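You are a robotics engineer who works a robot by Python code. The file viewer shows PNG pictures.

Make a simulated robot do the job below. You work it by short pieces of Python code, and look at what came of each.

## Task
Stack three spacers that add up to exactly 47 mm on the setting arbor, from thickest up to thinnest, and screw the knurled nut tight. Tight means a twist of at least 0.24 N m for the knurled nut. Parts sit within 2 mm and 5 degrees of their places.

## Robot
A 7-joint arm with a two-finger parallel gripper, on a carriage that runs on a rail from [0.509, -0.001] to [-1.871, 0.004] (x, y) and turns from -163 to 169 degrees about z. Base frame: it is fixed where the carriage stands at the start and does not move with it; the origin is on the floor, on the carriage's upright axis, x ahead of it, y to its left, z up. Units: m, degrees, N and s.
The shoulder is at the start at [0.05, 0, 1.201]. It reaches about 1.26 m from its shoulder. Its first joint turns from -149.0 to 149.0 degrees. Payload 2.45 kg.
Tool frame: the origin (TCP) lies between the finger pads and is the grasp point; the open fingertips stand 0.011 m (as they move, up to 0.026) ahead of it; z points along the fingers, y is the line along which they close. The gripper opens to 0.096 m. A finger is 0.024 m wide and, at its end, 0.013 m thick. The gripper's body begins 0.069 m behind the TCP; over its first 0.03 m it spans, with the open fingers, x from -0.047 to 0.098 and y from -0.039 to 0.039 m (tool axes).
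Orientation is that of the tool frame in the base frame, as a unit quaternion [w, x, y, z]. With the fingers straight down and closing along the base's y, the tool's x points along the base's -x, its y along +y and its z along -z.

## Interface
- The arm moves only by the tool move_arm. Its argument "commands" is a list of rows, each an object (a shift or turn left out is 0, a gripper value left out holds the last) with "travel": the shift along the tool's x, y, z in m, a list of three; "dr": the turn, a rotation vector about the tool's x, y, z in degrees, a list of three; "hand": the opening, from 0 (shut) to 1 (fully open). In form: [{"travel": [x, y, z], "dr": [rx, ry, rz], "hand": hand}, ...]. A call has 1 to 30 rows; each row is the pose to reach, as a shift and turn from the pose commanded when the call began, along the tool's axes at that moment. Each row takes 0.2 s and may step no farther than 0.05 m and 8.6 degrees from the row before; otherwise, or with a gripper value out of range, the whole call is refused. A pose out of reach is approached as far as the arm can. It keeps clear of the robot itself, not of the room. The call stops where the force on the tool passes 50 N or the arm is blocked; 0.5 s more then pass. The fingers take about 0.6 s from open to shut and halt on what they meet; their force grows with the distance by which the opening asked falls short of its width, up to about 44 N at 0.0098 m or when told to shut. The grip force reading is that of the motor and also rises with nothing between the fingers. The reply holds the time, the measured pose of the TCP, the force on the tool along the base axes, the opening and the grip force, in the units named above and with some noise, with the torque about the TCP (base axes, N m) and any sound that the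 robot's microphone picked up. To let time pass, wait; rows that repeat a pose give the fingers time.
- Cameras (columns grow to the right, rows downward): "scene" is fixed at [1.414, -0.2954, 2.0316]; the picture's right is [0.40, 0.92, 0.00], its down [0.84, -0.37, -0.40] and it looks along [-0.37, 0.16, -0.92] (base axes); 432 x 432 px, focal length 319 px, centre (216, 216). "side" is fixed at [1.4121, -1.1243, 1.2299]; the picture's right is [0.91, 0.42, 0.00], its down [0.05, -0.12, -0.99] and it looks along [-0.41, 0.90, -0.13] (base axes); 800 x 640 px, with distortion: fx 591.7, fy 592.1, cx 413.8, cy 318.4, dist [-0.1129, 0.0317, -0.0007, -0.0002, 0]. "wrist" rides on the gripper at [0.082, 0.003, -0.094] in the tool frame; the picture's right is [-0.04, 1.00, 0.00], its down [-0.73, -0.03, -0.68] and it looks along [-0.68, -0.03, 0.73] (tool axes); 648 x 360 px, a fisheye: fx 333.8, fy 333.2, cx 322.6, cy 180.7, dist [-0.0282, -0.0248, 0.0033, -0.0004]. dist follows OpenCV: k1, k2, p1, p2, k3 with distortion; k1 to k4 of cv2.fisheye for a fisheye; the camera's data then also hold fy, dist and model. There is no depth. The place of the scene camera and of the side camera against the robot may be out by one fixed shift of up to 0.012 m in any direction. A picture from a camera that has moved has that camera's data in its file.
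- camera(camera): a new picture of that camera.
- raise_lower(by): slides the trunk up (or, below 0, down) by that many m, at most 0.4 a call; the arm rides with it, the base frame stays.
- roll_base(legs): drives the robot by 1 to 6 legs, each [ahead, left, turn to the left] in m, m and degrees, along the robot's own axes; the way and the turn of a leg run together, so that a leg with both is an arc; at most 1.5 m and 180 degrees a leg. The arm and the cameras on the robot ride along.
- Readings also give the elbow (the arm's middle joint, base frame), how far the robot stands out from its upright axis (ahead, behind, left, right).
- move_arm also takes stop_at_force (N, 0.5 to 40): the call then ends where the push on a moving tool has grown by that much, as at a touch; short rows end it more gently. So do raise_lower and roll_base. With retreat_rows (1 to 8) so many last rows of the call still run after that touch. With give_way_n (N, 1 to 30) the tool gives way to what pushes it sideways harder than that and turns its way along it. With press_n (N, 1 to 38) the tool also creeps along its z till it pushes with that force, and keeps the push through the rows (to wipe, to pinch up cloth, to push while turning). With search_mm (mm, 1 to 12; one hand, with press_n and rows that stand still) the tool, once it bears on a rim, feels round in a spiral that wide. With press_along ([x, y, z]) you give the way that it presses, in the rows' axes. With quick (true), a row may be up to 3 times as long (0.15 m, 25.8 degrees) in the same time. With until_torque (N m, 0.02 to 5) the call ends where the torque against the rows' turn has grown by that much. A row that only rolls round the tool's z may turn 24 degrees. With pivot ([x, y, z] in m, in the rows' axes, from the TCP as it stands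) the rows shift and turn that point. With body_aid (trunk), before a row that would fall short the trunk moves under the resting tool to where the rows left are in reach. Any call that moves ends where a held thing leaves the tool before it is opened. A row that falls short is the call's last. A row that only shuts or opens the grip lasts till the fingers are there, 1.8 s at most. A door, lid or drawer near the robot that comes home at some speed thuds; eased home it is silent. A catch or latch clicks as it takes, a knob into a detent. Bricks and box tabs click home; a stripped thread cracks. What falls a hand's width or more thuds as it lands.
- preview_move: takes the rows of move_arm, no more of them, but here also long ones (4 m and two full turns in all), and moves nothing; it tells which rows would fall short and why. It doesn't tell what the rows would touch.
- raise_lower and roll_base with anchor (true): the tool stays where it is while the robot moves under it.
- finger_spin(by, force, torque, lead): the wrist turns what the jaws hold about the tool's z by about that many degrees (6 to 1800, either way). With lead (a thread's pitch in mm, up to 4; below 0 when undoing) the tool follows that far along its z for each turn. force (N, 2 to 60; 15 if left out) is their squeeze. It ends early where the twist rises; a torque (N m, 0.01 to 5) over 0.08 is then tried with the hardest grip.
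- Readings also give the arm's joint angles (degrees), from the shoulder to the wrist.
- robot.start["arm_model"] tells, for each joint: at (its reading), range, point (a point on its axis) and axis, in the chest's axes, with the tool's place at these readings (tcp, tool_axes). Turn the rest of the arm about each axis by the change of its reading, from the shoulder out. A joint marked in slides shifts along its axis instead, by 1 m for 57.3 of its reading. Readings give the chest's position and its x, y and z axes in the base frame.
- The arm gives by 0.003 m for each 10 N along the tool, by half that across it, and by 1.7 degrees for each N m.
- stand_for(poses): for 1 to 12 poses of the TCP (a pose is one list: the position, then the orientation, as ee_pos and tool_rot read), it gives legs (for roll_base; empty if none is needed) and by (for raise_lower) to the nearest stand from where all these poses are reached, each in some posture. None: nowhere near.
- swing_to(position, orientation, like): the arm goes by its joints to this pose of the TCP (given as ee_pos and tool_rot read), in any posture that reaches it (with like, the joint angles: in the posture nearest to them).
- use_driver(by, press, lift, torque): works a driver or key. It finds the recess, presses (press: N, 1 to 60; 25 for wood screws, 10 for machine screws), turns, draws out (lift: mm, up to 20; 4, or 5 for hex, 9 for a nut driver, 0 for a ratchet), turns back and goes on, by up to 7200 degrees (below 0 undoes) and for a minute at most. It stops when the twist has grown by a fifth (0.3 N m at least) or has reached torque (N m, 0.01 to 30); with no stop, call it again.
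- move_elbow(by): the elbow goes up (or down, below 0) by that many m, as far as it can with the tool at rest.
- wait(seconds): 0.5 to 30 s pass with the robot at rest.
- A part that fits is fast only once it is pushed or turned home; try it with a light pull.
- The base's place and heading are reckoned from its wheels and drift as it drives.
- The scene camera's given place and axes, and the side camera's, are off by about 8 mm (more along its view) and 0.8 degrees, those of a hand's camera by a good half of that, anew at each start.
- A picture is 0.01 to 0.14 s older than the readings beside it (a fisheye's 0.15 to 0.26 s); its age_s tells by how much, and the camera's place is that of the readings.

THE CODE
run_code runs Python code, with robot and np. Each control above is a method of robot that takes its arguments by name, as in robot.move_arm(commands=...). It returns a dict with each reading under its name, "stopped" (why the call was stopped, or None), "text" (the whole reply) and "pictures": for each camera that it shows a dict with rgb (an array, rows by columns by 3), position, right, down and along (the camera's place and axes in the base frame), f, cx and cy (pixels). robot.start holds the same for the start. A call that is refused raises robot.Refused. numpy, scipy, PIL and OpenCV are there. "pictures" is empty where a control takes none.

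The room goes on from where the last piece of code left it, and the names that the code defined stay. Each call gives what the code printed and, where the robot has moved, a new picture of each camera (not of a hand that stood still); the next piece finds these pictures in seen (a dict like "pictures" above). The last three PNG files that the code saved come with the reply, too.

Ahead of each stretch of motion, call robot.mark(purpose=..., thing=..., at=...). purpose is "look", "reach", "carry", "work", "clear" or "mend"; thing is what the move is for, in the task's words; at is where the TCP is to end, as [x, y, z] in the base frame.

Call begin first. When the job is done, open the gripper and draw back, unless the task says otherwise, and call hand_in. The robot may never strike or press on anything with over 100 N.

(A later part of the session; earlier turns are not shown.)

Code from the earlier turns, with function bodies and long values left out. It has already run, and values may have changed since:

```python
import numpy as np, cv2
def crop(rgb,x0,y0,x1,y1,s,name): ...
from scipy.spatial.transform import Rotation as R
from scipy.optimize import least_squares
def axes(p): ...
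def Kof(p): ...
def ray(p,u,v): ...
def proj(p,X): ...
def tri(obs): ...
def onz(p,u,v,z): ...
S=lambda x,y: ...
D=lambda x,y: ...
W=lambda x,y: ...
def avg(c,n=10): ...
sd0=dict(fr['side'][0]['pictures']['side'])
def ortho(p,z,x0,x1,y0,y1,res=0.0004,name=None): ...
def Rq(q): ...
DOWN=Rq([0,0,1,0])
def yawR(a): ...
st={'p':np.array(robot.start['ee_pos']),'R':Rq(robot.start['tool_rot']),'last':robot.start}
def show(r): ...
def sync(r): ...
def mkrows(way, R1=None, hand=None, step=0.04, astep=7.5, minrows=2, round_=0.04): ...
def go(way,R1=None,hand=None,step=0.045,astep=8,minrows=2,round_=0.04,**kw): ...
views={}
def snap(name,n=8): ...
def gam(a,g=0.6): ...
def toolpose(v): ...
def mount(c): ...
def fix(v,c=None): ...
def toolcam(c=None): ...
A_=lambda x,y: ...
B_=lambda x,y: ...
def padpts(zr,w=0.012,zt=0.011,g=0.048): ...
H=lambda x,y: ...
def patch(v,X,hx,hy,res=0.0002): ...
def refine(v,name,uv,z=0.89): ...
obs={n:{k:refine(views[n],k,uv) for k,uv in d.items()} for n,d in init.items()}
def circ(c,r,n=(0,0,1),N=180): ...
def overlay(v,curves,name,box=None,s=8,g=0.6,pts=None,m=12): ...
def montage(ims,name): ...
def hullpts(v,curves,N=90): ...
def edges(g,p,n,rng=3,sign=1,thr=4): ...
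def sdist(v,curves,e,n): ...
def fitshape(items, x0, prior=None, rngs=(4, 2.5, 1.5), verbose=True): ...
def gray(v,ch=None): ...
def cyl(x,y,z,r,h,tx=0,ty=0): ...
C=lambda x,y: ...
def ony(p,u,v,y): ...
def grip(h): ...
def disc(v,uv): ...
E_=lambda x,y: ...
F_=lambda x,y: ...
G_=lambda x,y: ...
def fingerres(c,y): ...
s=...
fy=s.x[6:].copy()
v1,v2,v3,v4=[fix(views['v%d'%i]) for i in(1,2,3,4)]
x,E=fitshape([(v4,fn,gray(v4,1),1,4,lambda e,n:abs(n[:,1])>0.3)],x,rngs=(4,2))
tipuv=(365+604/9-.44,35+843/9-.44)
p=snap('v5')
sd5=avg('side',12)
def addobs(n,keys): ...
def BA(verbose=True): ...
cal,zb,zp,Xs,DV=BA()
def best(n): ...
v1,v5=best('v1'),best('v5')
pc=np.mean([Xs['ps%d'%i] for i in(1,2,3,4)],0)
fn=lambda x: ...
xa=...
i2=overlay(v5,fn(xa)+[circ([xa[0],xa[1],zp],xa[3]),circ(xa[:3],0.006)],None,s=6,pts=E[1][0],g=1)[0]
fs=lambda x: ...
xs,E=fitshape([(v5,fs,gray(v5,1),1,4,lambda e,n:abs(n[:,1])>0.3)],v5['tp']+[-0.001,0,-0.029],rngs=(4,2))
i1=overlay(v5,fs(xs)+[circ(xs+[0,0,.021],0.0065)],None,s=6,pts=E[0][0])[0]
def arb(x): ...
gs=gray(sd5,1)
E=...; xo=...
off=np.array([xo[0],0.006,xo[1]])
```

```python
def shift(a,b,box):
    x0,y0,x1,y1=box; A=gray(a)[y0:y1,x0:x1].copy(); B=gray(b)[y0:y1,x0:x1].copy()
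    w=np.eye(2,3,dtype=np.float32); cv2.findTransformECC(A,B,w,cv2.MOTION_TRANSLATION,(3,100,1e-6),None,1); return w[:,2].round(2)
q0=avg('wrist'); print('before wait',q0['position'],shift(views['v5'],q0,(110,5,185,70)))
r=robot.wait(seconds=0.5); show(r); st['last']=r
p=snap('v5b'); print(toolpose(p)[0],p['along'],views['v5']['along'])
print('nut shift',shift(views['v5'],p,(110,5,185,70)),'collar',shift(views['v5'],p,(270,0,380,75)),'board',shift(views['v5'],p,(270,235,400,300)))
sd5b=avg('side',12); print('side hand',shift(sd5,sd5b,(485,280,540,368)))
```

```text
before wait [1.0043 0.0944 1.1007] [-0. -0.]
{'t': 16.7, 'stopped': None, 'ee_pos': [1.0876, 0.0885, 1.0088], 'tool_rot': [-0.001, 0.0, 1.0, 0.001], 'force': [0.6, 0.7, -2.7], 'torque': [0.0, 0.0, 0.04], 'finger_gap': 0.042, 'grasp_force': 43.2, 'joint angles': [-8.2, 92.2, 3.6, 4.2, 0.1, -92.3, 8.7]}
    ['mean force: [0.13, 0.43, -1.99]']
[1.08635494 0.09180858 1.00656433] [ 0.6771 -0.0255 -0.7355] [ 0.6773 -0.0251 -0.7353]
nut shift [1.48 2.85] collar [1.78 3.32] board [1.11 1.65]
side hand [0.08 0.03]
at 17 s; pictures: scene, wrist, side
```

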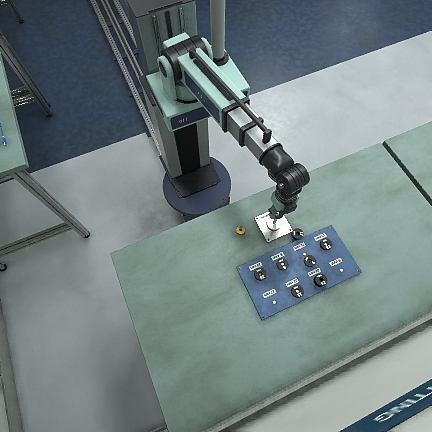

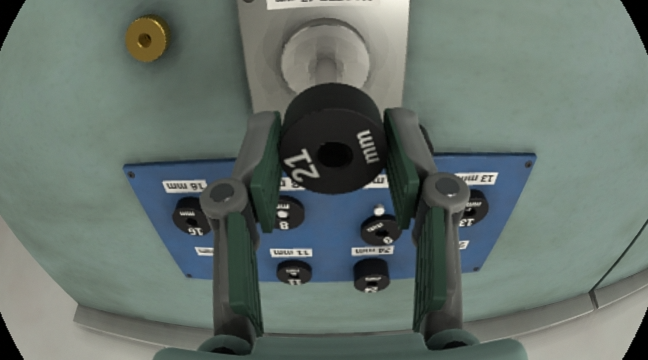

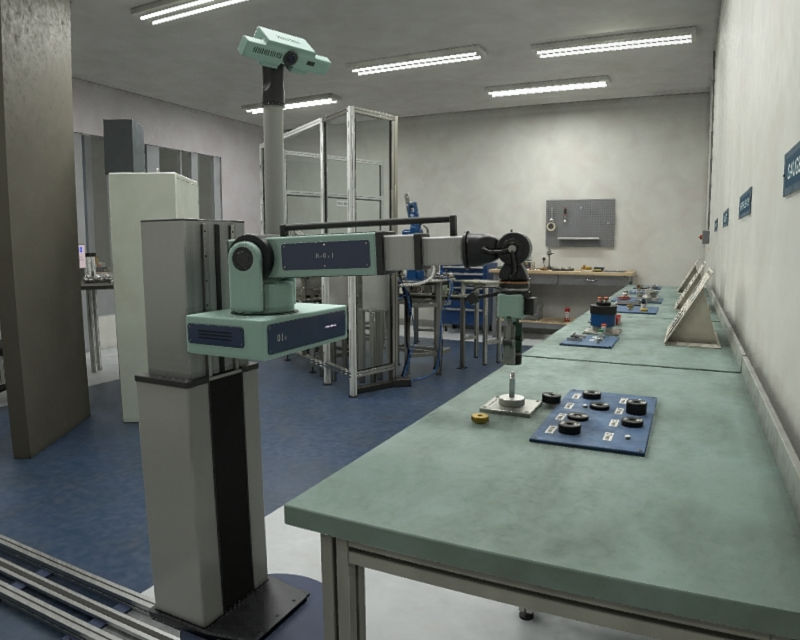

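```python
del obs['v5']
addobs('v5b',['bs1','bs2','bs3','L16','L11','L24'])
SIG={'v1':0.003,'v2':0.003}
def layout(g):
    bx,by,th,a,b,rA,rB,pit,oy,zb,px,py,pth,ps,zp=g; X={}
    Rb=R.from_euler('z',th); Rp=R.from_euler('z',pth)
    for k,(i,j) in {'bs1':(-1,-1),'bs2':(-1,1),'bs3':(1,-1),'bs4':(1,1)}.items(): X[k]=Rb.apply([i*a,j*b,0.0006])+[bx,by,zb]
    for k,(r_,j) in {'L16':(rA,-1.5),'L8':(rA,-.5),'L21':(rA,.5),'L13':(rA,1.5),'L17':(rB,-1.5),'L11':(rB,-.5),'L24':(rB,.5),'L9':(rB,1.5)}.items(): X[k]=Rb.apply([r_,j*pit+oy,0.0003])+[bx,by,zb]
    for k,(i,j) in {'ps1':(-1,-1),'ps2':(-1,1),'ps3':(1,-1),'ps4':(1,1)}.items(): X[k]=Rp.apply([i*ps,j*ps,0.0006])+[px,py,zp]
    return X
G=np.array([1.275,0.088,-0.01,0.089,0.189,-0.073,0.031,0.089,0,0.888,1.086,0.089,0,0.045,0.891])
def BA(verbose=True):
    vn=list(obs)
    off=np.array([views[n]['tcp']-toolpose(views[n])[0] for n in vn])/2; sg=np.array([SIG.get(n,0.001) for n in vn])[:,None]
    def f(x):
        c=x[:6];y=x[6:16];Xs=layout(x[16:31]);dv=x[31:].reshape(-1,6); res=[]
        for i,n in enumerate(vn):
            v=fix(views[n],c); v['position']=v['position']+dv[i,:3]; A=R.from_rotvec(dv[i,3:]).apply(axes(v)); v['right'],v['down'],v['along']=A
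            res.append((proj(v,[Xs[k] for k in obs[n]])-np.array(list(obs[n].values()))).ravel()/0.3)
        res+= [fingerres(c,y)/2,c[:3]/0.008,c[3:]/0.004,((dv[:,:3]-off)/sg).ravel(),dv[:,3:].ravel()/0.0015,[(x[30]-x[25]-0.002)/0.001]]
        return np.concatenate(res)
    s=least_squares(f,np.r_[cal,fy,G,np.zeros(6*len(vn))],x_scale=0.001,loss='soft_l1',f_scale=2)
    c=s.x[:6]; g=s.x[16:31]; dv=s.x[31:].reshape(-1,6); sd=np.sqrt(np.diag(np.linalg.inv(s.jac.T@s.jac)))
    print('rot',np.degrees(c[:3]).round(2),np.degrees(sd[:3]).round(2),'t',(c[3:]*1e3).round(1),(sd[3:6]*1e3).round(1),'cost',round(s.cost,1)); print(g.round(4),(sd[[25,26,27,30]]*1e3).round(1))
    if verbose:
        i=0
        for j,n in enumerate(vn):
            m=2*len(obs[n]); print(n,'rms',np.sqrt(np.mean((s.fun[i:i+m]*.3)**2)).round(2),'max',np.abs(s.fun[i:i+m]*.3).max().round(2),(toolpose(views[n])[0]+dv[j,:3]).round(4),(dv[j,:3]*1e3).round(2),np.degrees(dv[j,3:]).round(2)); i+=m
    return c,g,layout(g),dict(zip(vn,dv))
cal,G,Xs,DV=BA(); zb,zp=G[9],G[14]
v1,v2,v5=best('v1'),best('v2'),best('v5b')
fn=lambda x:[circ([x[0],x[1],x[2]],x[3])]
xa,E=fitshape([(v1,fn,gray(v1),-1,3,lambda e,n:n[:,1]>-0.6),(v5,fn,gray(v5),-1,3,lambda e,n:(e[:,1]<82)&(n[:,1]>-0.6))],[G[10],G[11],zp+0.014,0.027],prior=lambda x:(x[:2]-G[10:12])/0.0001,rngs=(4,2,1.5))
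i2=overlay(v5,fn(xa)+[circ([xa[0],xa[1],zp],xa[3]),circ(xa[:3],0.006)],None,s=6,pts=E[1][0],g=1)[0]
xs,E=fitshape([(v5,fs,gray(v5,1),1,4,lambda e,n:abs(n[:,1])>0.3)],v5['tp']+[-0.001,0,-0.029],rngs=(4,2)); print('in hand',xs-v5['tp'],'spacer-arbor',xs-xa[:3])
i1=overlay(v5,fs(xs)+[circ(xs+[0,0,.021],0.0065)],None,s=6,pts=E[0][0])[0]
montage([i1,i2],'a.png')
gs=gray(sd5b,1)
def arb(x): return cyl(xa[0]+x[0],xa[1]+0.006,xa[2]+x[1],x[2],0.043)
xo,E=fitshape([(sd5b,arb,gs,1,3,lambda e,n:(abs(n[:,1])<0.2)&(e[:,1]>380)&(e[:,1]<393))],[-0.003,-0.011,0.006],prior=lambda x:[(x[1]+0.011)/0.0001],rngs=(2.5,1.5))
off=np.array([xo[0],0.006,xo[1]])
overlay(sd5b,[c+off for c in fs(xs)+fn(xa)+cyl(*xa[:3],0.006,0.043)+[circ([xa[0],xa[1],xa[2]+0.058],0.004)]],'b.png',s=12,pts=E[0][0],g=0.8);
```

```text
{'bs1': [1.3, -1.1], 'bs2': [0.8, -1.1], 'bs3': [1.1, -0.9], 'L16': [0.4, -1.2], 'L11': [1.1, -0.8], 'L24': [1.2, -1.3]}
rot [ 0.21 -0.32  0.17] [0.09 0.14 0.12] t [-0.6 -3.2  2.3] [1.5 0.3 2. ] cost 28.3
[ 1.2741e+00  8.6500e-02 -7.1000e-03  8.9800e-02  1.8870e-01 -7.3000e-02
  3.1000e-02  8.9200e-02 -2.0000e-04  8.9160e-01  1.0861e+00  8.7300e-02
 -2.9000e-03  4.5300e-02  8.9410e-01] [5.7 2.6 1.1 5.7]
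v1 rms 0.25 max 0.56 [1.0596 0.0288 1.0305] [-0.66 -1.71  0.34] [-0.02 -0.08 -0.01]
v2 rms 0.38 max 1.69 [1.1696 0.1481 1.0026] [-1.27 -1.43  0.19] [-0.01  0.05  0.03]
v5b rms 0.19 max 0.55 [1.0872 0.0904 1.0076] [ 0.87 -1.44  1.05] [ 0.   -0.01 -0.01]
[1.0862 0.0875 0.909  0.0269] n [59, 30] med res px 0.23
[1.0863 0.0904 0.9781] n [63] med res px 0.19
in hand [-9.27468084e-04 -1.19438224e-05 -2.94918744e-02] spacer-arbor [0.00014188 0.00284761 0.06911808]
[-0.0023 -0.011   0.006 ] n [46] med res px 0.1
at 17 s; pictures: a.png, b.png
```

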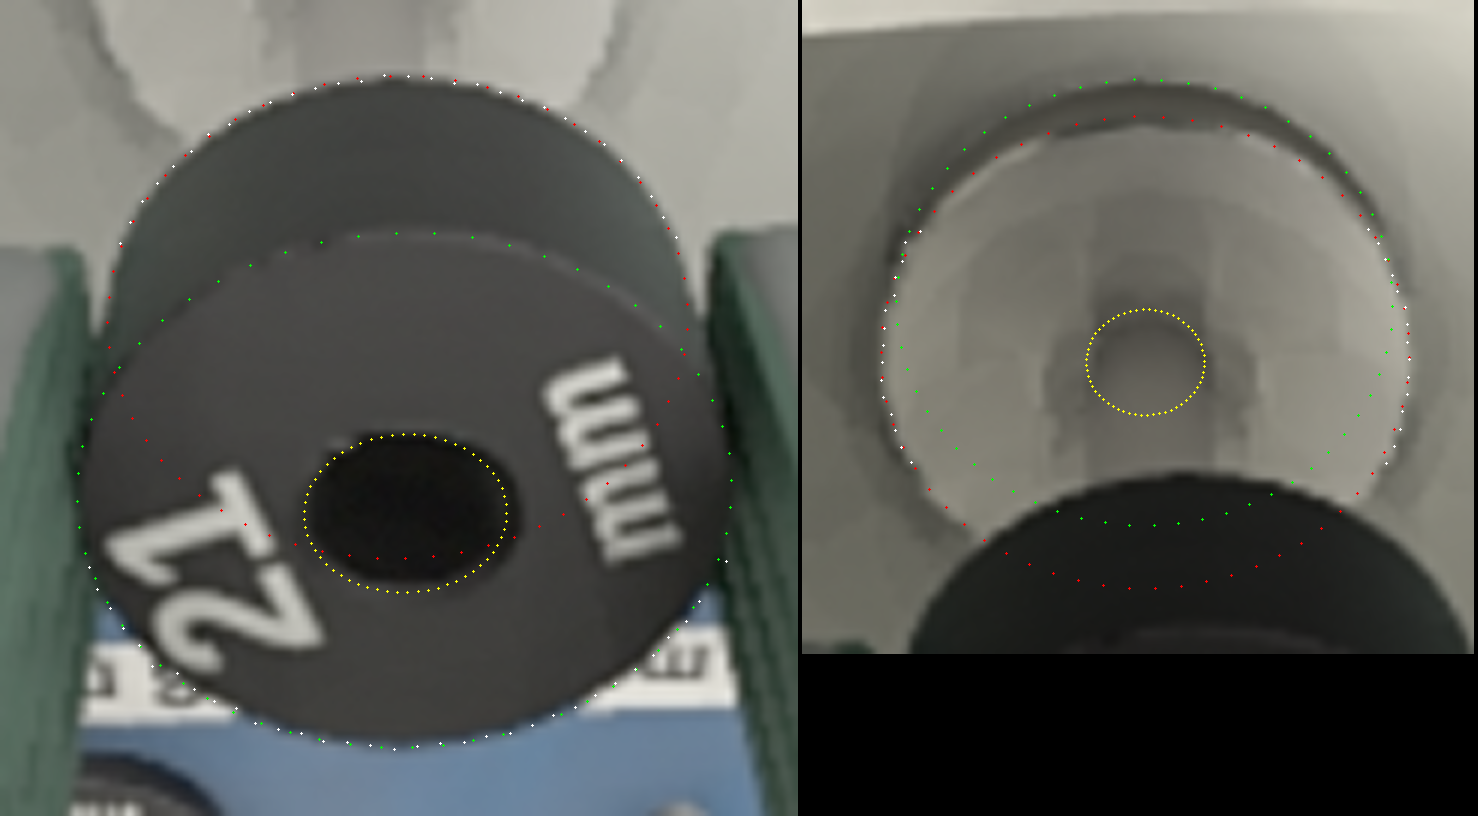

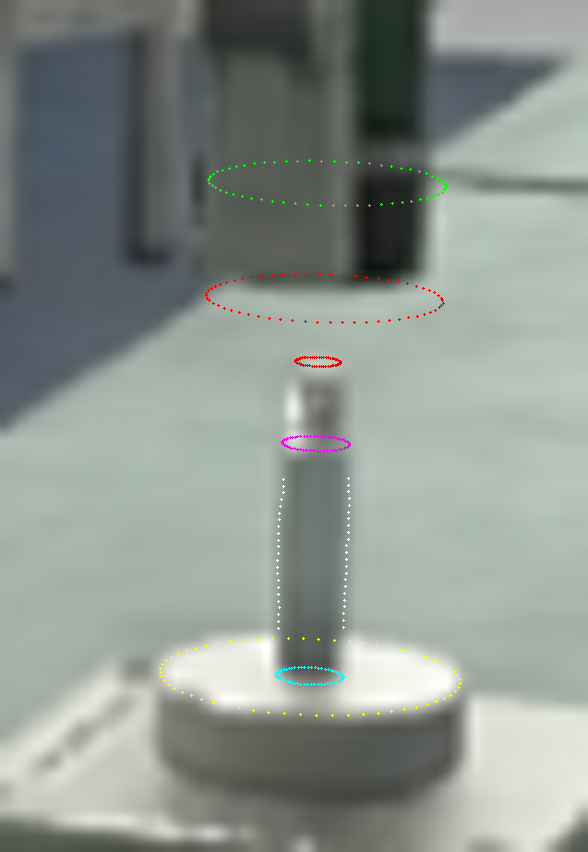

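```python
ZB=[0.8852,0.0007]
def BA(verbose=True):
    vn=list(obs)
    off=np.array([views[n]['tcp']-toolpose(views[n])[0] for n in vn])/2; sg=np.array([SIG.get(n,0.001) for n in vn])[:,None]
    def f(x):
        c=x[:6];y=x[6:16];Xs=layout(x[16:31]);dv=x[31:].reshape(-1,6); res=[]
        for i,n in enumerate(vn):
            v=fix(views[n],c); v['position']=v['position']+dv[i,:3]; A=R.from_rotvec(dv[i,3:]).apply(axes(v)); v['right'],v['down'],v['along']=A
            res.append((proj(v,[Xs[k] for k in obs[n]])-np.array(list(obs[n].values()))).ravel()/0.3)
        res+= [fingerres(c,y)/2,c[:3]/0.008,c[3:]/0.004,((dv[:,:3]-off)/sg).ravel(),dv[:,3:].ravel()/0.0015,[(x[30]-x[25]-0.002)/0.001,(x[25]-ZB[0])/ZB[1]]]
        return np.concatenate(res)
    s=least_squares(f,np.r_[cal,fy,G,np.zeros(6*len(vn))],x_scale=0.001,loss='soft_l1',f_scale=2)
    c=s.x[:6]; g=s.x[16:31]; dv=s.x[31:].reshape(-1,6); sd=np.sqrt(np.diag(np.linalg.inv(s.jac.T@s.jac)))
    print('rot',np.degrees(c[:3]).round(2),np.degrees(sd[:3]).round(2),'t',(c[3:]*1e3).round(1),(sd[3:6]*1e3).round(1),'cost',round(s.cost,1)); print(g.round(4).tolist())
    if verbose:
        i=0
        for j,n in enumerate(vn):
            m=2*len(obs[n]); print(n,'rms',np.sqrt(np.mean((s.fun[i:i+m]*.3)**2)).round(2),'max',np.abs(s.fun[i:i+m]*.3).max().round(2),(toolpose(views[n])[0]+dv[j,:3]).round(4),(dv[j,:3]*1e3).round(2),np.degrees(dv[j,3:]).round(2)); i+=m
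    return c,g,layout(g),dict(zip(vn,dv))
obs['v2'].pop('ps4')
cal,G,Xs,DV=BA(); zb,zp=G[9],G[14]
v1,v2,v5=best('v1'),best('v2'),best('v5b')
xa,E=fitshape([(v1,fn,gray(v1),-1,3,lambda e,n:n[:,1]>-0.6),(v5,fn,gray(v5),-1,3,lambda e,n:(e[:,1]<82)&(n[:,1]>-0.6))],[G[10],G[11],zp+0.014,0.028],prior=lambda x:(x[:2]-G[10:12])/0.0001,rngs=(4,2,1.5))
xs,E=fitshape([(v5,fs,gray(v5,1),1,4,lambda e,n:abs(n[:,1])>0.3)],v5['tp']+[-0.001,0,-0.029],rngs=(4,2)); print('in hand',xs-v5['tp'],'spacer-arbor',xs-xa[:3])
xo,E=fitshape([(sd5b,arb,gs,1,3,lambda e,n:(abs(n[:,1])<0.2)&(e[:,1]>380)&(e[:,1]<393))],[-0.005,-0.005,0.006],prior=lambda x:[(x[1]+0.005)/0.0001],rngs=(2.5,1.5))
off=np.array([xo[0],0.006,xo[1]])
fs2=lambda x:cyl(xs[0]+off[0]+x[0],xs[1]+off[1],xs[2]+off[2]+x[1],0.021,0.021)
xx,E2=fitshape([(sd5b,fs2,gs,1,3,lambda e,n:(n[:,0]>0.1)&(n[:,1]>-0.3)&(e[:,1]>358))],[0,0],rngs=(2.5,1.5))
overlay(sd5b,[c+off for c in fs(xs)+fn(xa)+cyl(*xa[:3],0.006,0.041)+[circ([xa[0],xa[1],xa[2]+0.055],0.004)]],'b.png',s=12,pts=np.vstack([E[0][0],E2[0][0]]),g=0.8);
```

```text
rot [ 0.21 -0.26  0.18] [0.09 0.14 0.12] t [-1.1 -3.1  2.8] [1.4 0.3 1.9] cost 16.8
[1.2812, 0.0864, -0.0068, 0.092, 0.1935, -0.0748, 0.0318, 0.0915, -0.0002, 0.8853, 1.0889, 0.0874, -0.0077, 0.0466, 0.8874]
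v1 rms 0.17 max 0.42 [1.059  0.0274 1.031 ] [-1.25 -3.18  0.83] [-0.02 -0.05 -0.05]
v2 rms 0.12 max 0.29 [1.1714 0.1495 1.0021] [ 0.55 -0.06 -0.29] [-0.    0.03  0.06]
v5b rms 0.19 max 0.56 [1.0871 0.0904 1.0074] [ 0.72 -1.45  0.88] [-0.   -0.01 -0.01]
[1.0887 0.0875 0.9031 0.0276] n [59, 30] med res px 0.21
[1.0866 0.0903 0.9773] n [63] med res px 0.18
in hand [-4.86537890e-04 -2.92069698e-05 -3.01300612e-02] spacer-arbor [-0.00212106  0.00285693  0.07419217]
[-0.0049 -0.005   0.006 ] n [46] med res px 0.09
[-0.0011  0.0005] n [15] med res px 0.07
at 17 s; pictures: b.png
```

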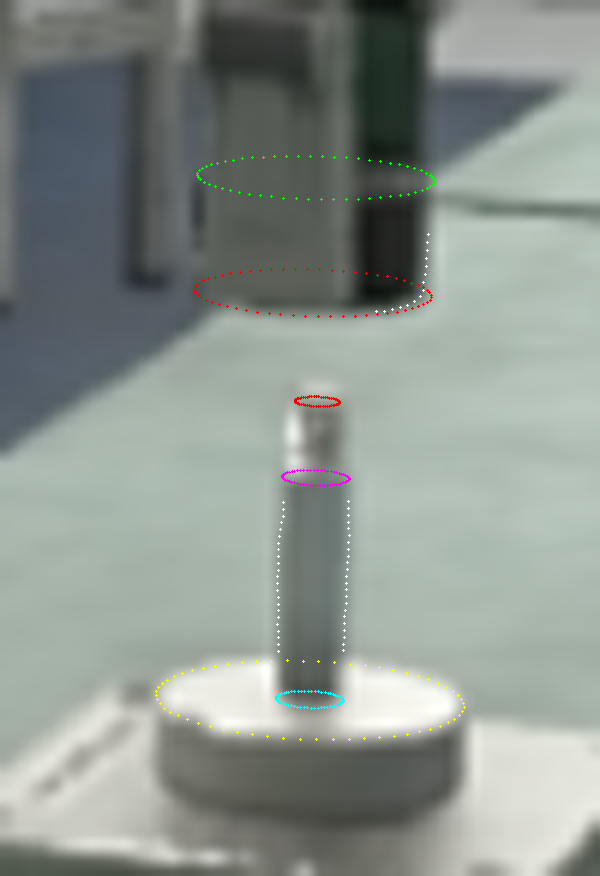

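```python
p0=st['p'].copy(); tgt=p0+[0.0026,-0.0029,0]
robot.mark(purpose='carry',thing='21 mm spacer onto the setting arbor',at=[float(tgt[0]),float(tgt[1]),0.933])
def rowsto(ps,hand=None):
    R0=st['R']; rows=[{'travel':[float(v) for v in R0.inv().apply(np.array(p)-st['p'])]} for p in ps]
    return rows
ps=[p0+[0.0015,-0.0017,-0.003],tgt+[0,0,-0.008]]+[tgt+[0,0,-d] for d in np.arange(0.013,0.0781,0.005)]
r=robot.move_arm(commands=rowsto(ps),stop_at_force=6); show(r); sync(r)
```

```text
{'t': 20.6, 'stopped': "stopped in row 16: the force on the tool changed by as much as was asked; the commanded pose now lies on the row's line, as far along as the tool got", 'ee_pos': [1.0909, 0.0881, 0.9343], 'tool_rot': [0.0, 0.0, 1.0, 0.001], 'force': [0.1, -0.4, -2.1], 'torque': [0.02, 0.01, -0.02], 'finger_gap': 0.042, 'grasp_force': 43.3, 'joint angles': [-7.9, 85.3, 3.7, 4.3, 0.1, -85.3, 8.4]}
    ["joints allow a turn about the tool's z of: [160.0, -180.0]", "stopped in row 16: the force on the tool changed by as much as was asked; the commanded pose now lies on the row's line, as far along as the tool got"]
at 21 s; pictures: scene, wrist, side
```

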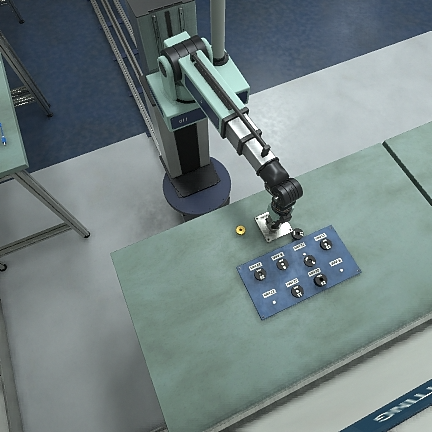

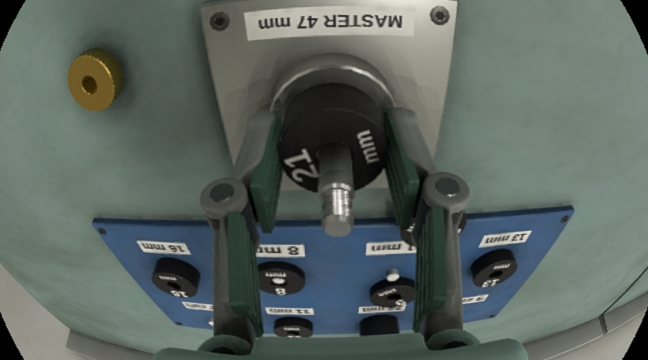

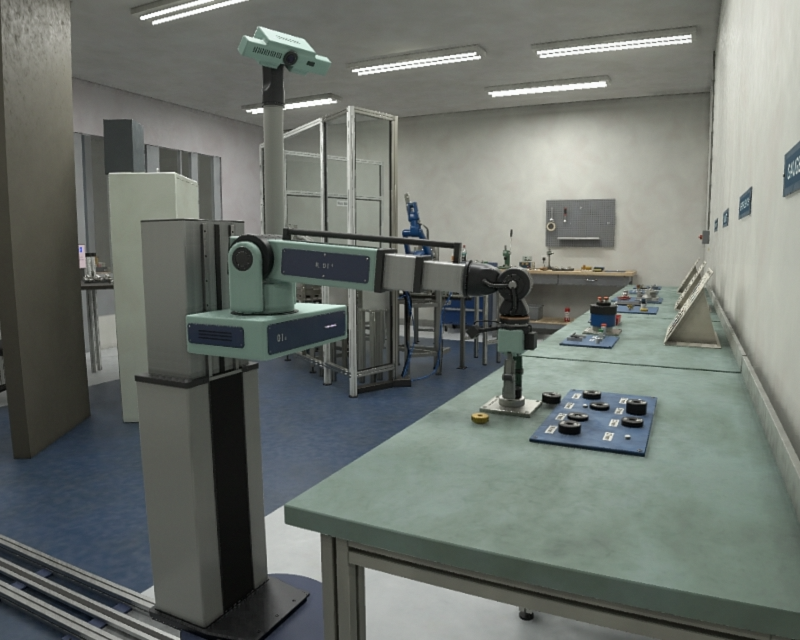

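```python
robot.mark(purpose='clear',thing='21 mm spacer on the arbor',at=[1.091,0.088,1.0])
r=grip(0.64)
p=snap('v6'); print(toolpose(p)[0])
addobs('v6',['bs1','bs2','ps1','ps2','L16','L13'])
cal,G,Xs,DV=BA(); zb,zp=G[9],G[14]
v1,v2,v5,v6=best('v1'),best('v2'),best('v5b'),best('v6')
crop(gam(p['rgb'],0.8),250,40,420,250,5,'a.png')
# side camera pose refit against the arm frame
sdp={'c1':D(348,395),'c2':D(922,468),'c3':D(986,187),'c4':D(556,147)}
f17=lambda x:cyl(x[0],x[1],x[2],0.021,0.017,x[3],x[4])
x17,E=fitshape([(v2,f17,gray(v2),1,4,None)],[1.162,0.143,0.887,0,0],prior=lambda x:[x[3]/0.1,x[4]/0.1],rngs=(5,3,2))
i1=overlay(v2,f17(x17),None,s=8,pts=E[0][0],g=0.5)[0]
off=np.array([-0.0055,0.010,-0.0055])
i2=overlay(sd0,[c+off for c in f17(x17)],None,s=16,g=0.6)[0]
montage([i1,i2],'b.png')
```

```text
{'t': 21.4, 'stopped': None, 'ee_pos': [1.0909, 0.0882, 0.9343], 'tool_rot': [-0.001, 0.0, 1.0, 0.001], 'force': [0.1, 0.1, 0.6], 'torque': [0.03, 0.0, 0.0], 'finger_gap': 0.0612, 'grasp_force': 0.0, 'joint angles': [-7.9, 85.2, 3.8, 4.3, 0.1, -85.3, 8.4]}
    ['mean force: [-0.04, -0.1, -0.8]', "joints allow a turn about the tool's z of: [160.0, -180.0]"]
[1.09001886 0.08911491 0.93422268]
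{'bs1': [1.1, 0.8], 'bs2': [1.9, 0.4], 'ps1': [3.9, 0.1], 'ps2': [5.3, 1.5], 'L16': [1.3, 1.3], 'L13': [3.4, 0.7]}
rot [ 0.2  -0.28  0.17] [0.08 0.13 0.11] t [-1.7 -3.2  3.6] [1.3 0.3 1.7] cost 22.4
[1.2813, 0.0873, -0.0067, 0.0919, 0.1931, -0.0746, 0.0318, 0.0914, -0.0002, 0.8854, 1.0896, 0.0883, -0.0083, 0.0464, 0.8876]
v1 rms 0.19 max 0.54 [1.0594 0.0284 1.0312] [-0.8  -2.17  1.04] [-0.02 -0.04 -0.06]
v2 rms 0.16 max 0.41 [1.1713 0.1503 1.0026] [0.48 0.77 0.2 ] [-0.02  0.04  0.06]
v5b rms 0.16 max 0.47 [1.0872 0.091  1.0078] [ 0.8  -0.85  1.19] [ 0.01 -0.02  0.01]
v6 rms 0.24 max 0.64 [1.0903 0.0879 0.9336] [ 0.33 -1.24 -0.58] [ 0.    0.   -0.01]
[ 1.1626  0.1488  0.8875  0.1053 -0.2464] n [64] med res px 0.34
at 21 s; pictures: scene, wrist, side, a.png, b.png
```

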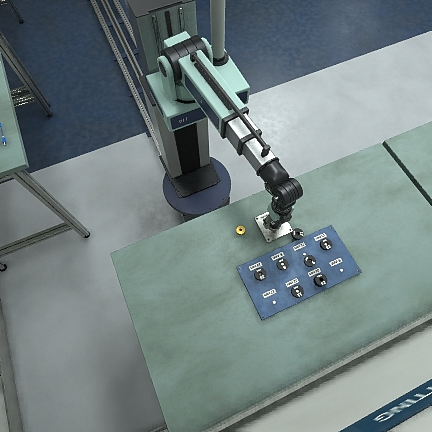

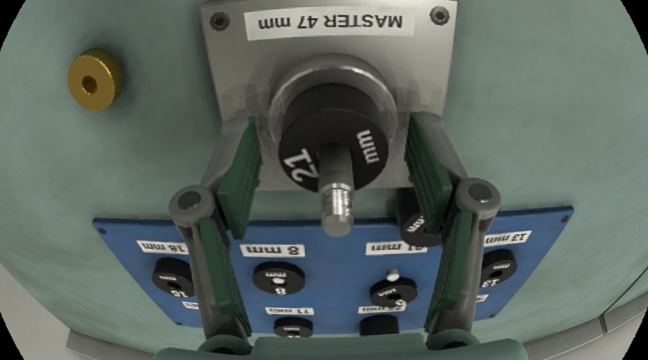

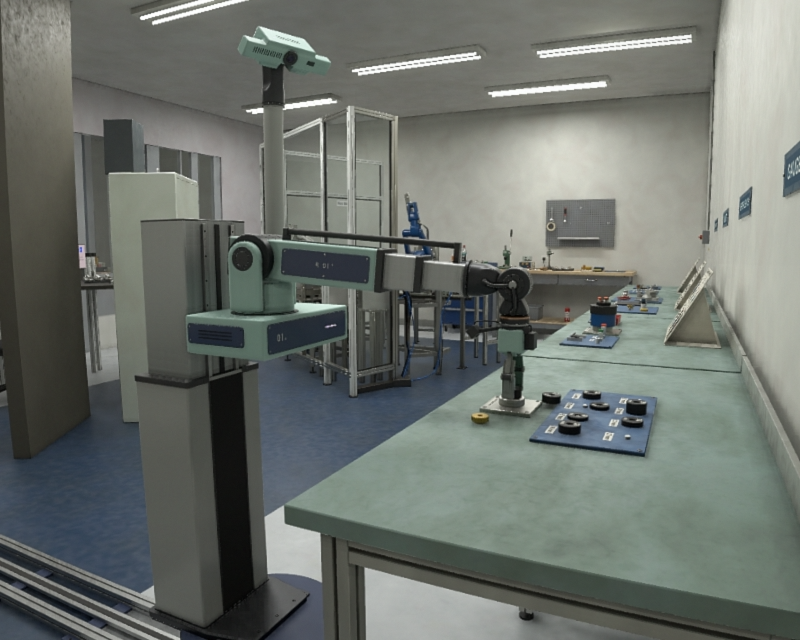

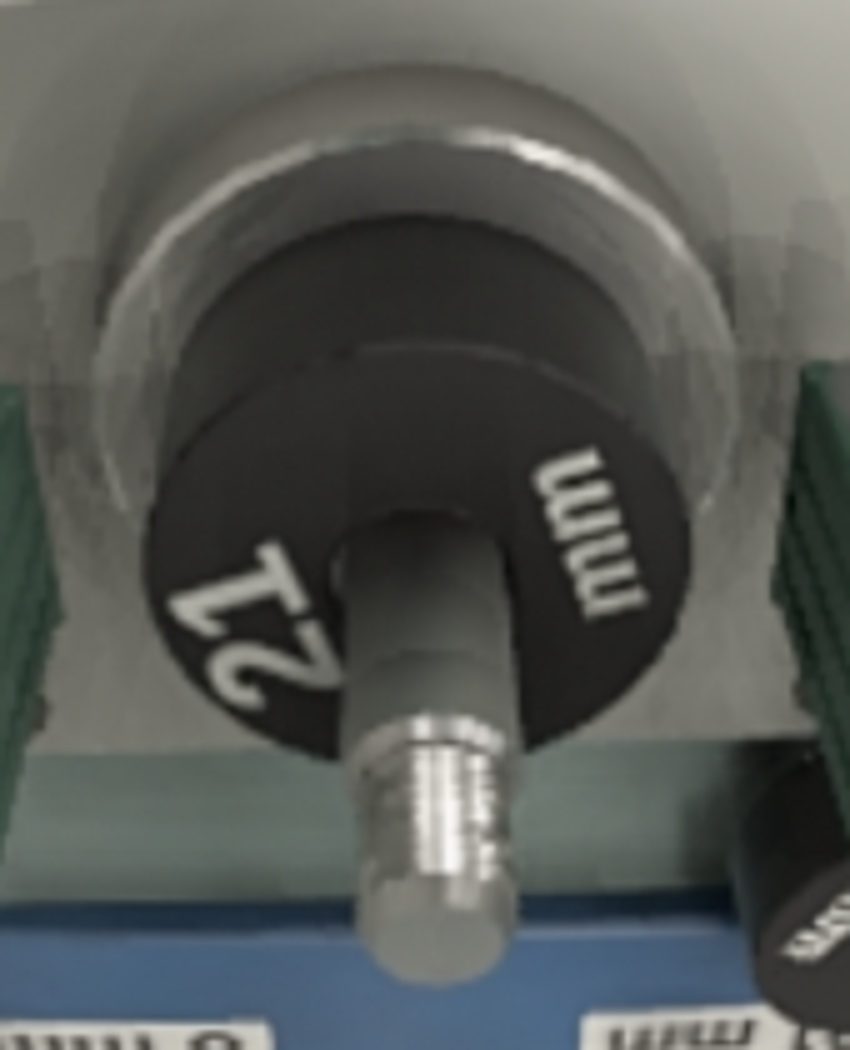

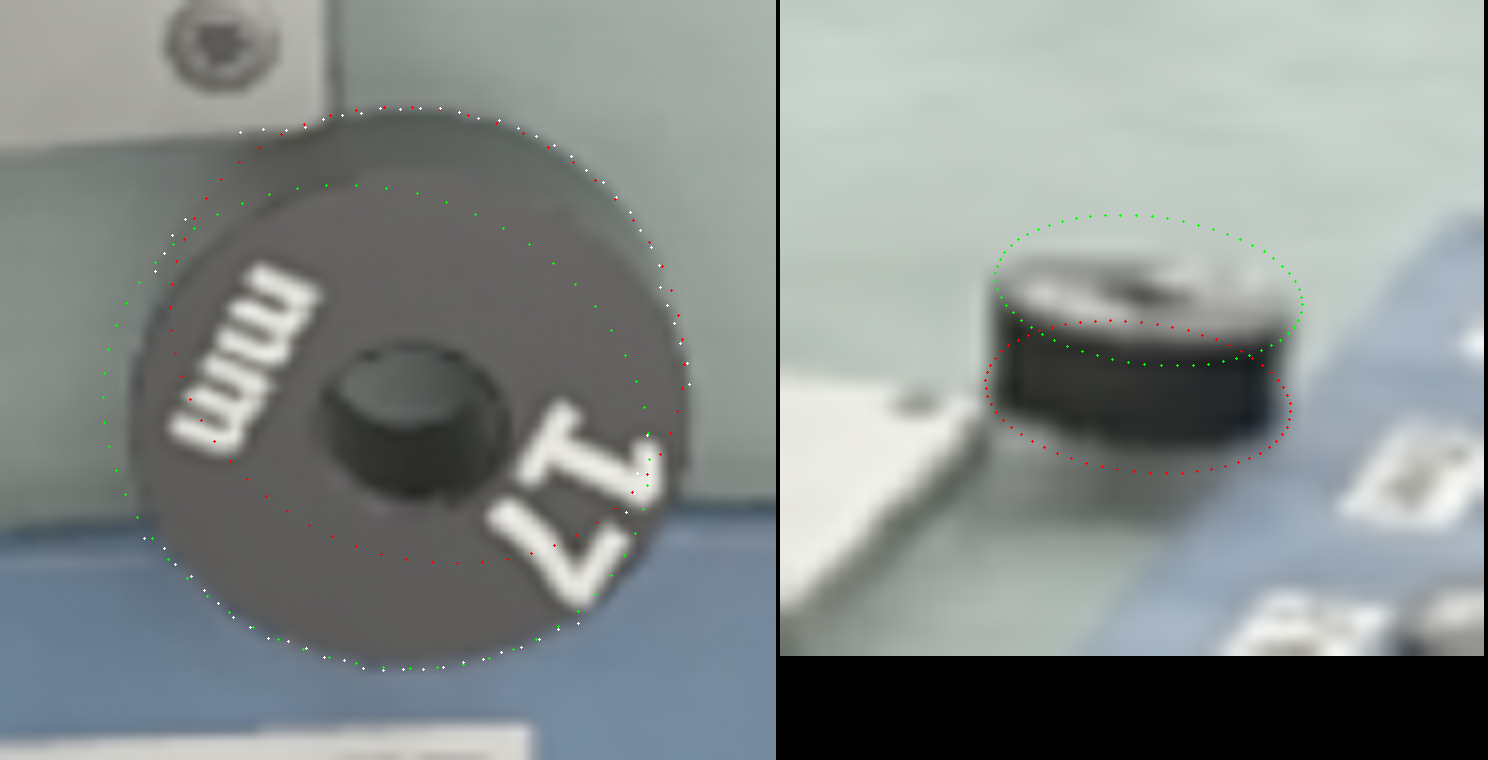

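```python
gs0=gray(sd0,1)
x17,E=fitshape([(v2,f17,gray(v2),1,4,lambda e,n:~((n[:,0]<-0.1)&(n[:,1]<-0.3)))],[1.163,0.147,0.8865,0.06,0],prior=lambda x:[(x[3]-0.06)/0.02,x[4]/0.005,(x[2]-0.8865)/0.0005],rngs=(5,3,2))
i1=overlay(v2,f17(x17),None,s=8,pts=E[0][0],g=0.5)[0]
ims=[i1]
for nm,X,h in (('17',x17[:3],0.017),('13',[1.2385,0.2245,zb],0.013),('16',[1.236,-0.049,zb],0.016),('21',[1.4535,0.203,0.879],0.021),('24',[1.343,0.1325,zb],0.024)):
    ff=lambda x:cyl(x[0],X[1]+0.01,x[1],x[3],h,x[2],0)
    print(nm,end=' '); xx,E=fitshape([(sd0,ff,gs0,1,5,lambda e,n:n[:,1]>-0.2)],[X[0]-0.005,X[2]-0.007,0,0.021],rngs=(3,2,1.5))
    if nm in('17','13'): ims.append(overlay(sd0,ff(xx),None,s=12,g=0.6,pts=E[0][0])[0])
montage(ims,'b.png')
```

```text
[ 1.163   0.1477  0.8871  0.0605 -0.0028] n [74] med res px 0.17
17 [1.1566 0.8805 0.0552 0.0204] n [57] med res px 0.09
13 [ 1.2346e+00  8.7860e-01 -9.0000e-04  2.0700e-02] n [53] med res px 0.09
16 [1.2323 0.8798 0.0189 0.0208] n [56] med res px 0.07
21 [1.4499 0.8707 0.0217 0.0207] n [59] med res px 0.07
24 [1.3396 0.8791 0.0264 0.0205] n [60] med res px 0.06
at 21 s; pictures: b.png
```

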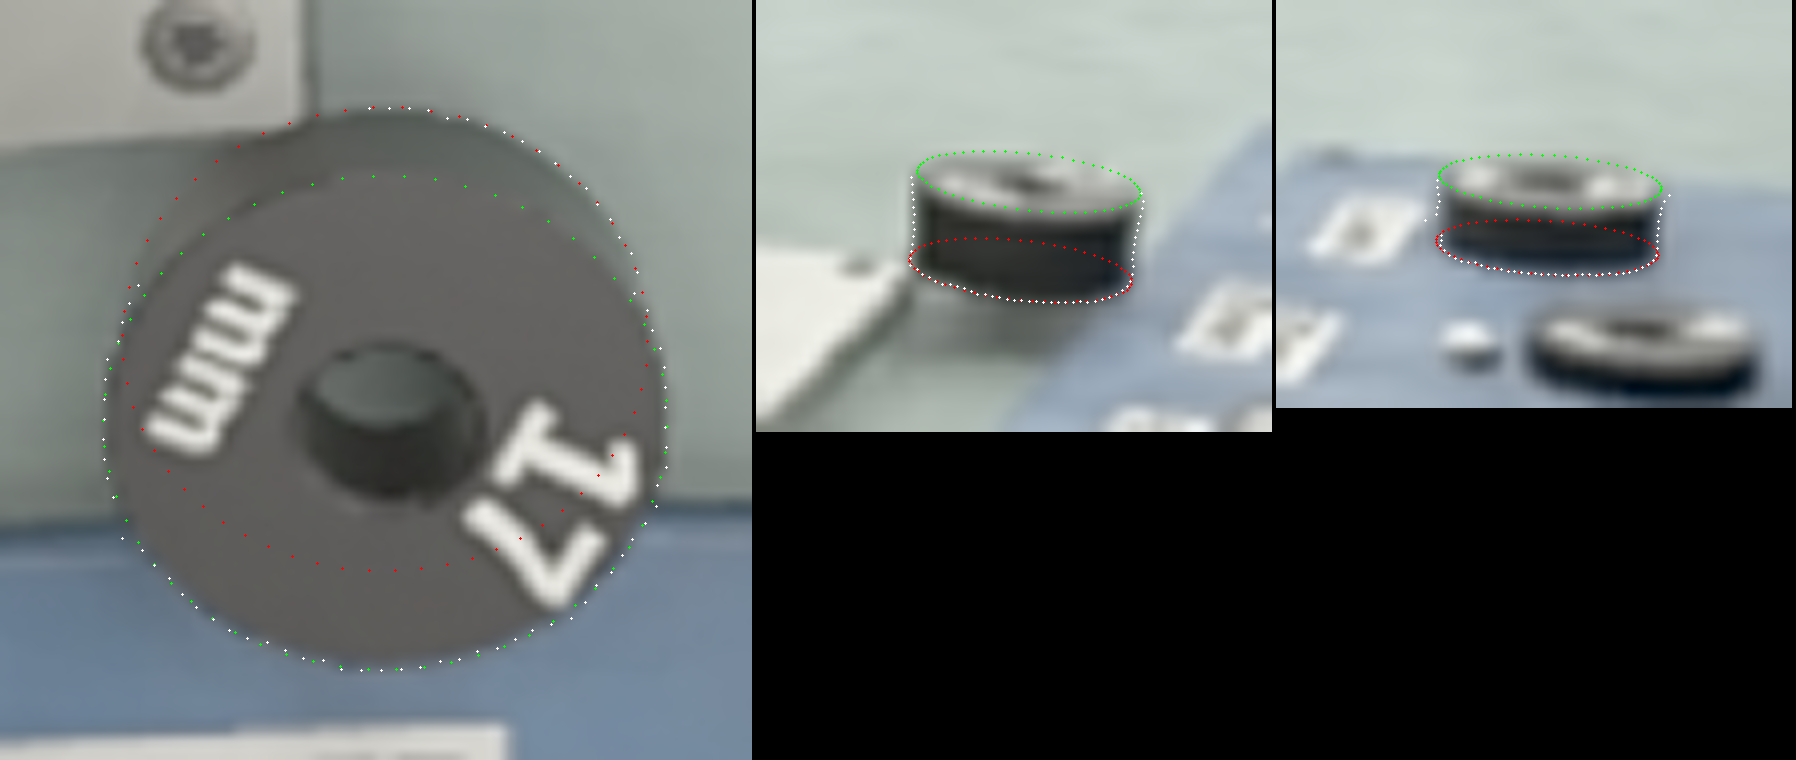

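```python
st['R']=DOWN
T17=R.from_euler('y',3.0,degrees=True); n17=T17.apply([0,0,1]); g17=x17[:3]+0.029*n17; print(g17)
robot.mark(purpose='reach',thing='17 mm spacer',at=[float(v) for v in g17])
a=st['p'].copy()
r=go([a+[0,0,0.06],g17+0.075*n17,g17+0.03*n17],T17*DOWN,step=0.035,round_=0.035)
r=robot.wait(seconds=0.5); st['last']=r; show(r)
p=snap('v7'); print(toolpose(p)[0],st['p'])
crop(gam(p['rgb'],0.8),0,0,648,360,2,'a.png')
```

```text
[1.16447971 0.1476814  0.91605302]
{'t': 23.4, 'stopped': None, 'ee_pos': [1.1636, 0.1465, 0.9464], 'tool_rot': [-0.025, 0.001, 1.0, 0.0], 'force': [-0.6, -0.1, 0.0], 'torque': [0.0, -0.02, -0.01], 'finger_gap': 0.0612, 'grasp_force': 0.0, 'joint angles': [-11.7, 86.9, 6.4, 6.9, 0.6, -89.6, 12.2]}
    ["joints allow a turn about the tool's z of: [160.0, -180.0]"]
{'t': 23.9, 'stopped': None, 'ee_pos': [1.1638, 0.1467, 0.9463], 'tool_rot': [-0.025, 0.001, 1.0, 0.0], 'force': [0.2, -0.6, 0.2], 'torque': [-0.02, -0.06, 0.0], 'finger_gap': 0.0612, 'grasp_force': 0.0, 'joint angles': [-11.7, 86.9, 6.4, 6.9, 0.6, -89.6, 12.3]}
    ['mean force: [-0.24, -0.27, 0.11]']
[1.16402509 0.14616206 0.9464164 ] [1.16604979 0.1476814  0.94601191]
at 24 s; pictures: scene, wrist, side, a.png
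```

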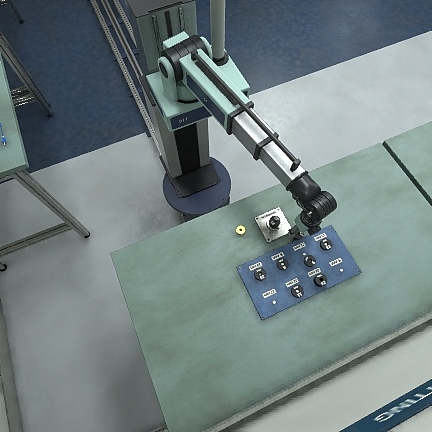

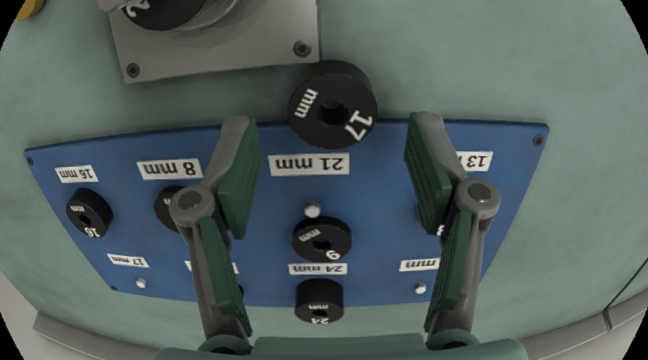

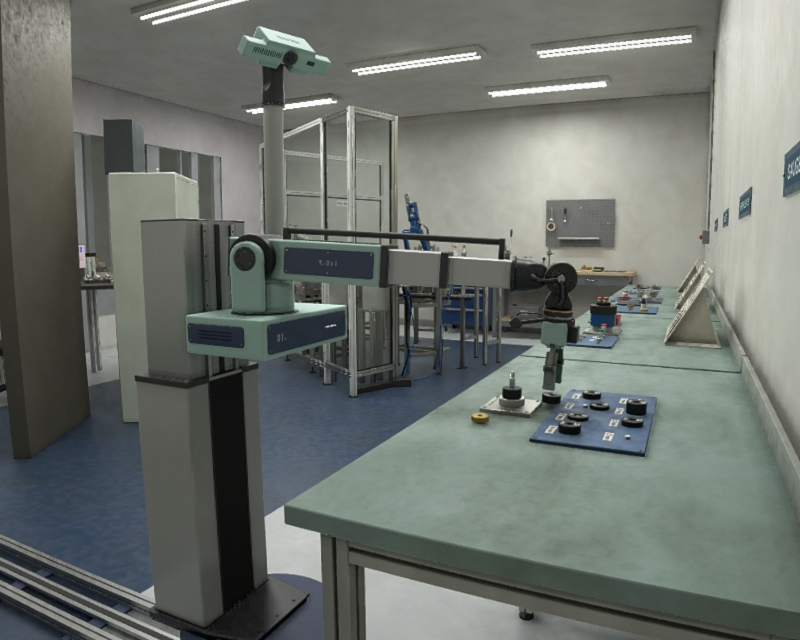

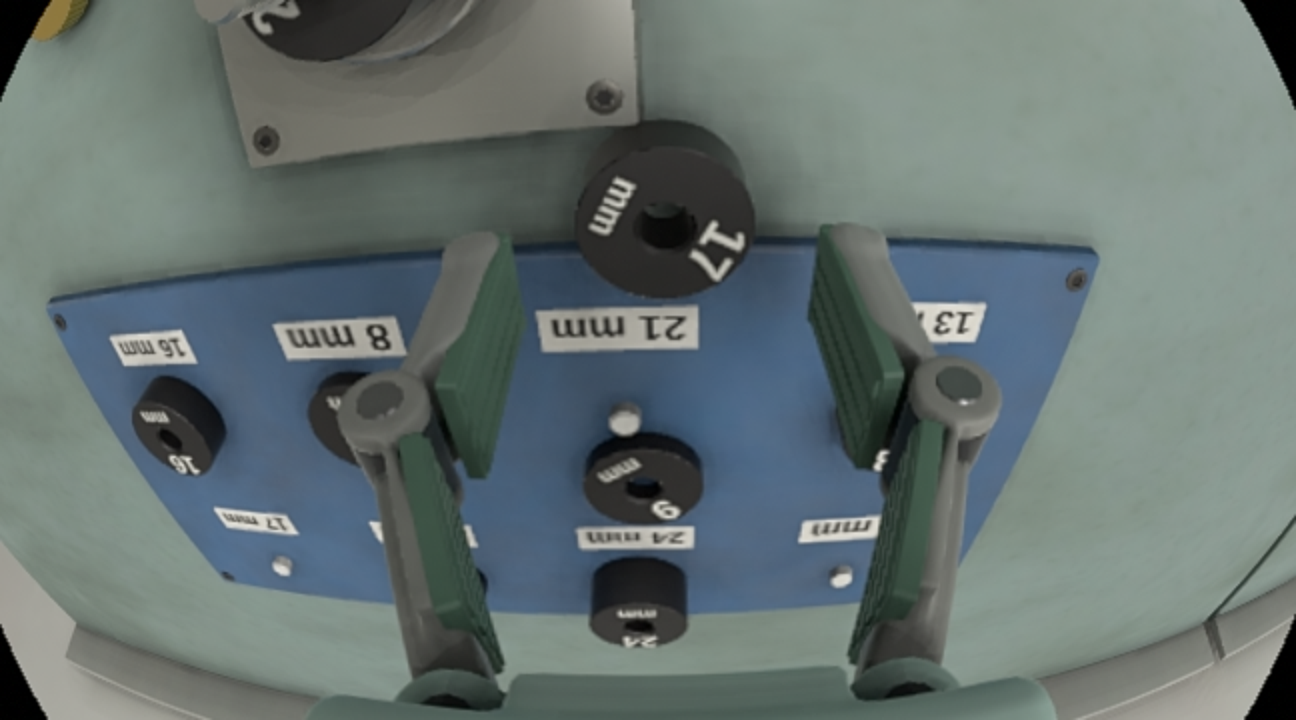

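```python
addobs('v7',['bs1','bs2','ps3','ps4','L16','L8','L21','L17','L24'])
cal,G,Xs,DV=BA(); zb,zp=G[9],G[14]
v1,v2,v5,v6,v7=[best(n) for n in('v1','v2','v5b','v6','v7')]
kp=lambda e,n:~((n[:,0]<-0.1)&(n[:,1]<-0.3))
x17,E=fitshape([(v7,f17,gray(v7),1,4,kp),(v2,f17,gray(v2),1,4,kp)],x17,prior=lambda x:[(x[3]-0.05)/0.02,x[4]/0.005],rngs=(4,3,2))
i1=overlay(v7,f17(x17),None,s=6,pts=E[0][0],g=0.5)[0]
f9=lambda x:cyl(x[0],x[1],x[2],0.021,0.009)
k9=lambda e,n:abs(n[:,1])<0.93
x9,E=fitshape([(v7,f9,gray(v7),1,4,k9),(v2,f9,gray(v2),1,4,k9)],[1.273,0.14,zb],rngs=(3,2,1.5))
i2=overlay(v7,f9(x9),None,s=8,pts=E[0][0],g=0.5)[0]
montage([i1,i2],'a.png')
g17=x17[:3]+0.029*n17; print(g17,v7['tp'],g17-v7['tp'])
```

```text
{'bs1': [-1.0, -1.0], 'bs2': [-1.2, -1.2], 'ps3': [-1.9, -1.5], 'ps4': [-3.1, -0.8], 'L16': [-1.1, -0.8], 'L8': [-2.5, -0.8], 'L21': [-2.4, -0.8], 'L17': [-1.4, -0.7], 'L24': [-1.5, -0.5]}
rot [ 0.25 -0.26  0.22] [0.07 0.11 0.1 ] t [-2.1 -3.   4.2] [1.1 0.2 1.4] cost 27.4
[1.2802, 0.0867, -0.0069, 0.0914, 0.1922, -0.0741, 0.0317, 0.091, -0.0001, 0.8855, 1.0896, 0.0879, -0.0107, 0.0462, 0.8876]
v1 rms 0.22 max 0.65 [1.0594 0.0284 1.0309] [-0.86 -2.13  0.7 ] [-0.02 -0.04 -0.07]
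v2 rms 0.16 max 0.34 [1.1708 0.1496 1.0023] [-0.08  0.1  -0.14] [-0.02  0.02  0.07]
v5b rms 0.16 max 0.47 [1.087  0.0907 1.0075] [ 0.64 -1.06  0.97] [ 0.01 -0.01  0.  ]
v6 rms 0.23 max 0.56 [1.0902 0.0877 0.9336] [ 0.15 -1.46 -0.6 ] [ 0.01 -0.01 -0.03]
v7 rms 0.2 max 0.45 [1.1643 0.1468 0.9465] [0.29 0.69 0.06] [-0.02  0.02  0.02]
[ 1.163   0.147   0.8859  0.0738 -0.0072] n [71, 74] med res px 0.19
[1.2719 0.1368 0.8839] n [57, 62] med res px 0.2
[1.16447949 0.14700799 0.914876  ] [1.16431981 0.14684802 0.94648032] [ 0.00015968  0.00015997 -0.03160431]
at 24 s; pictures: a.png
```

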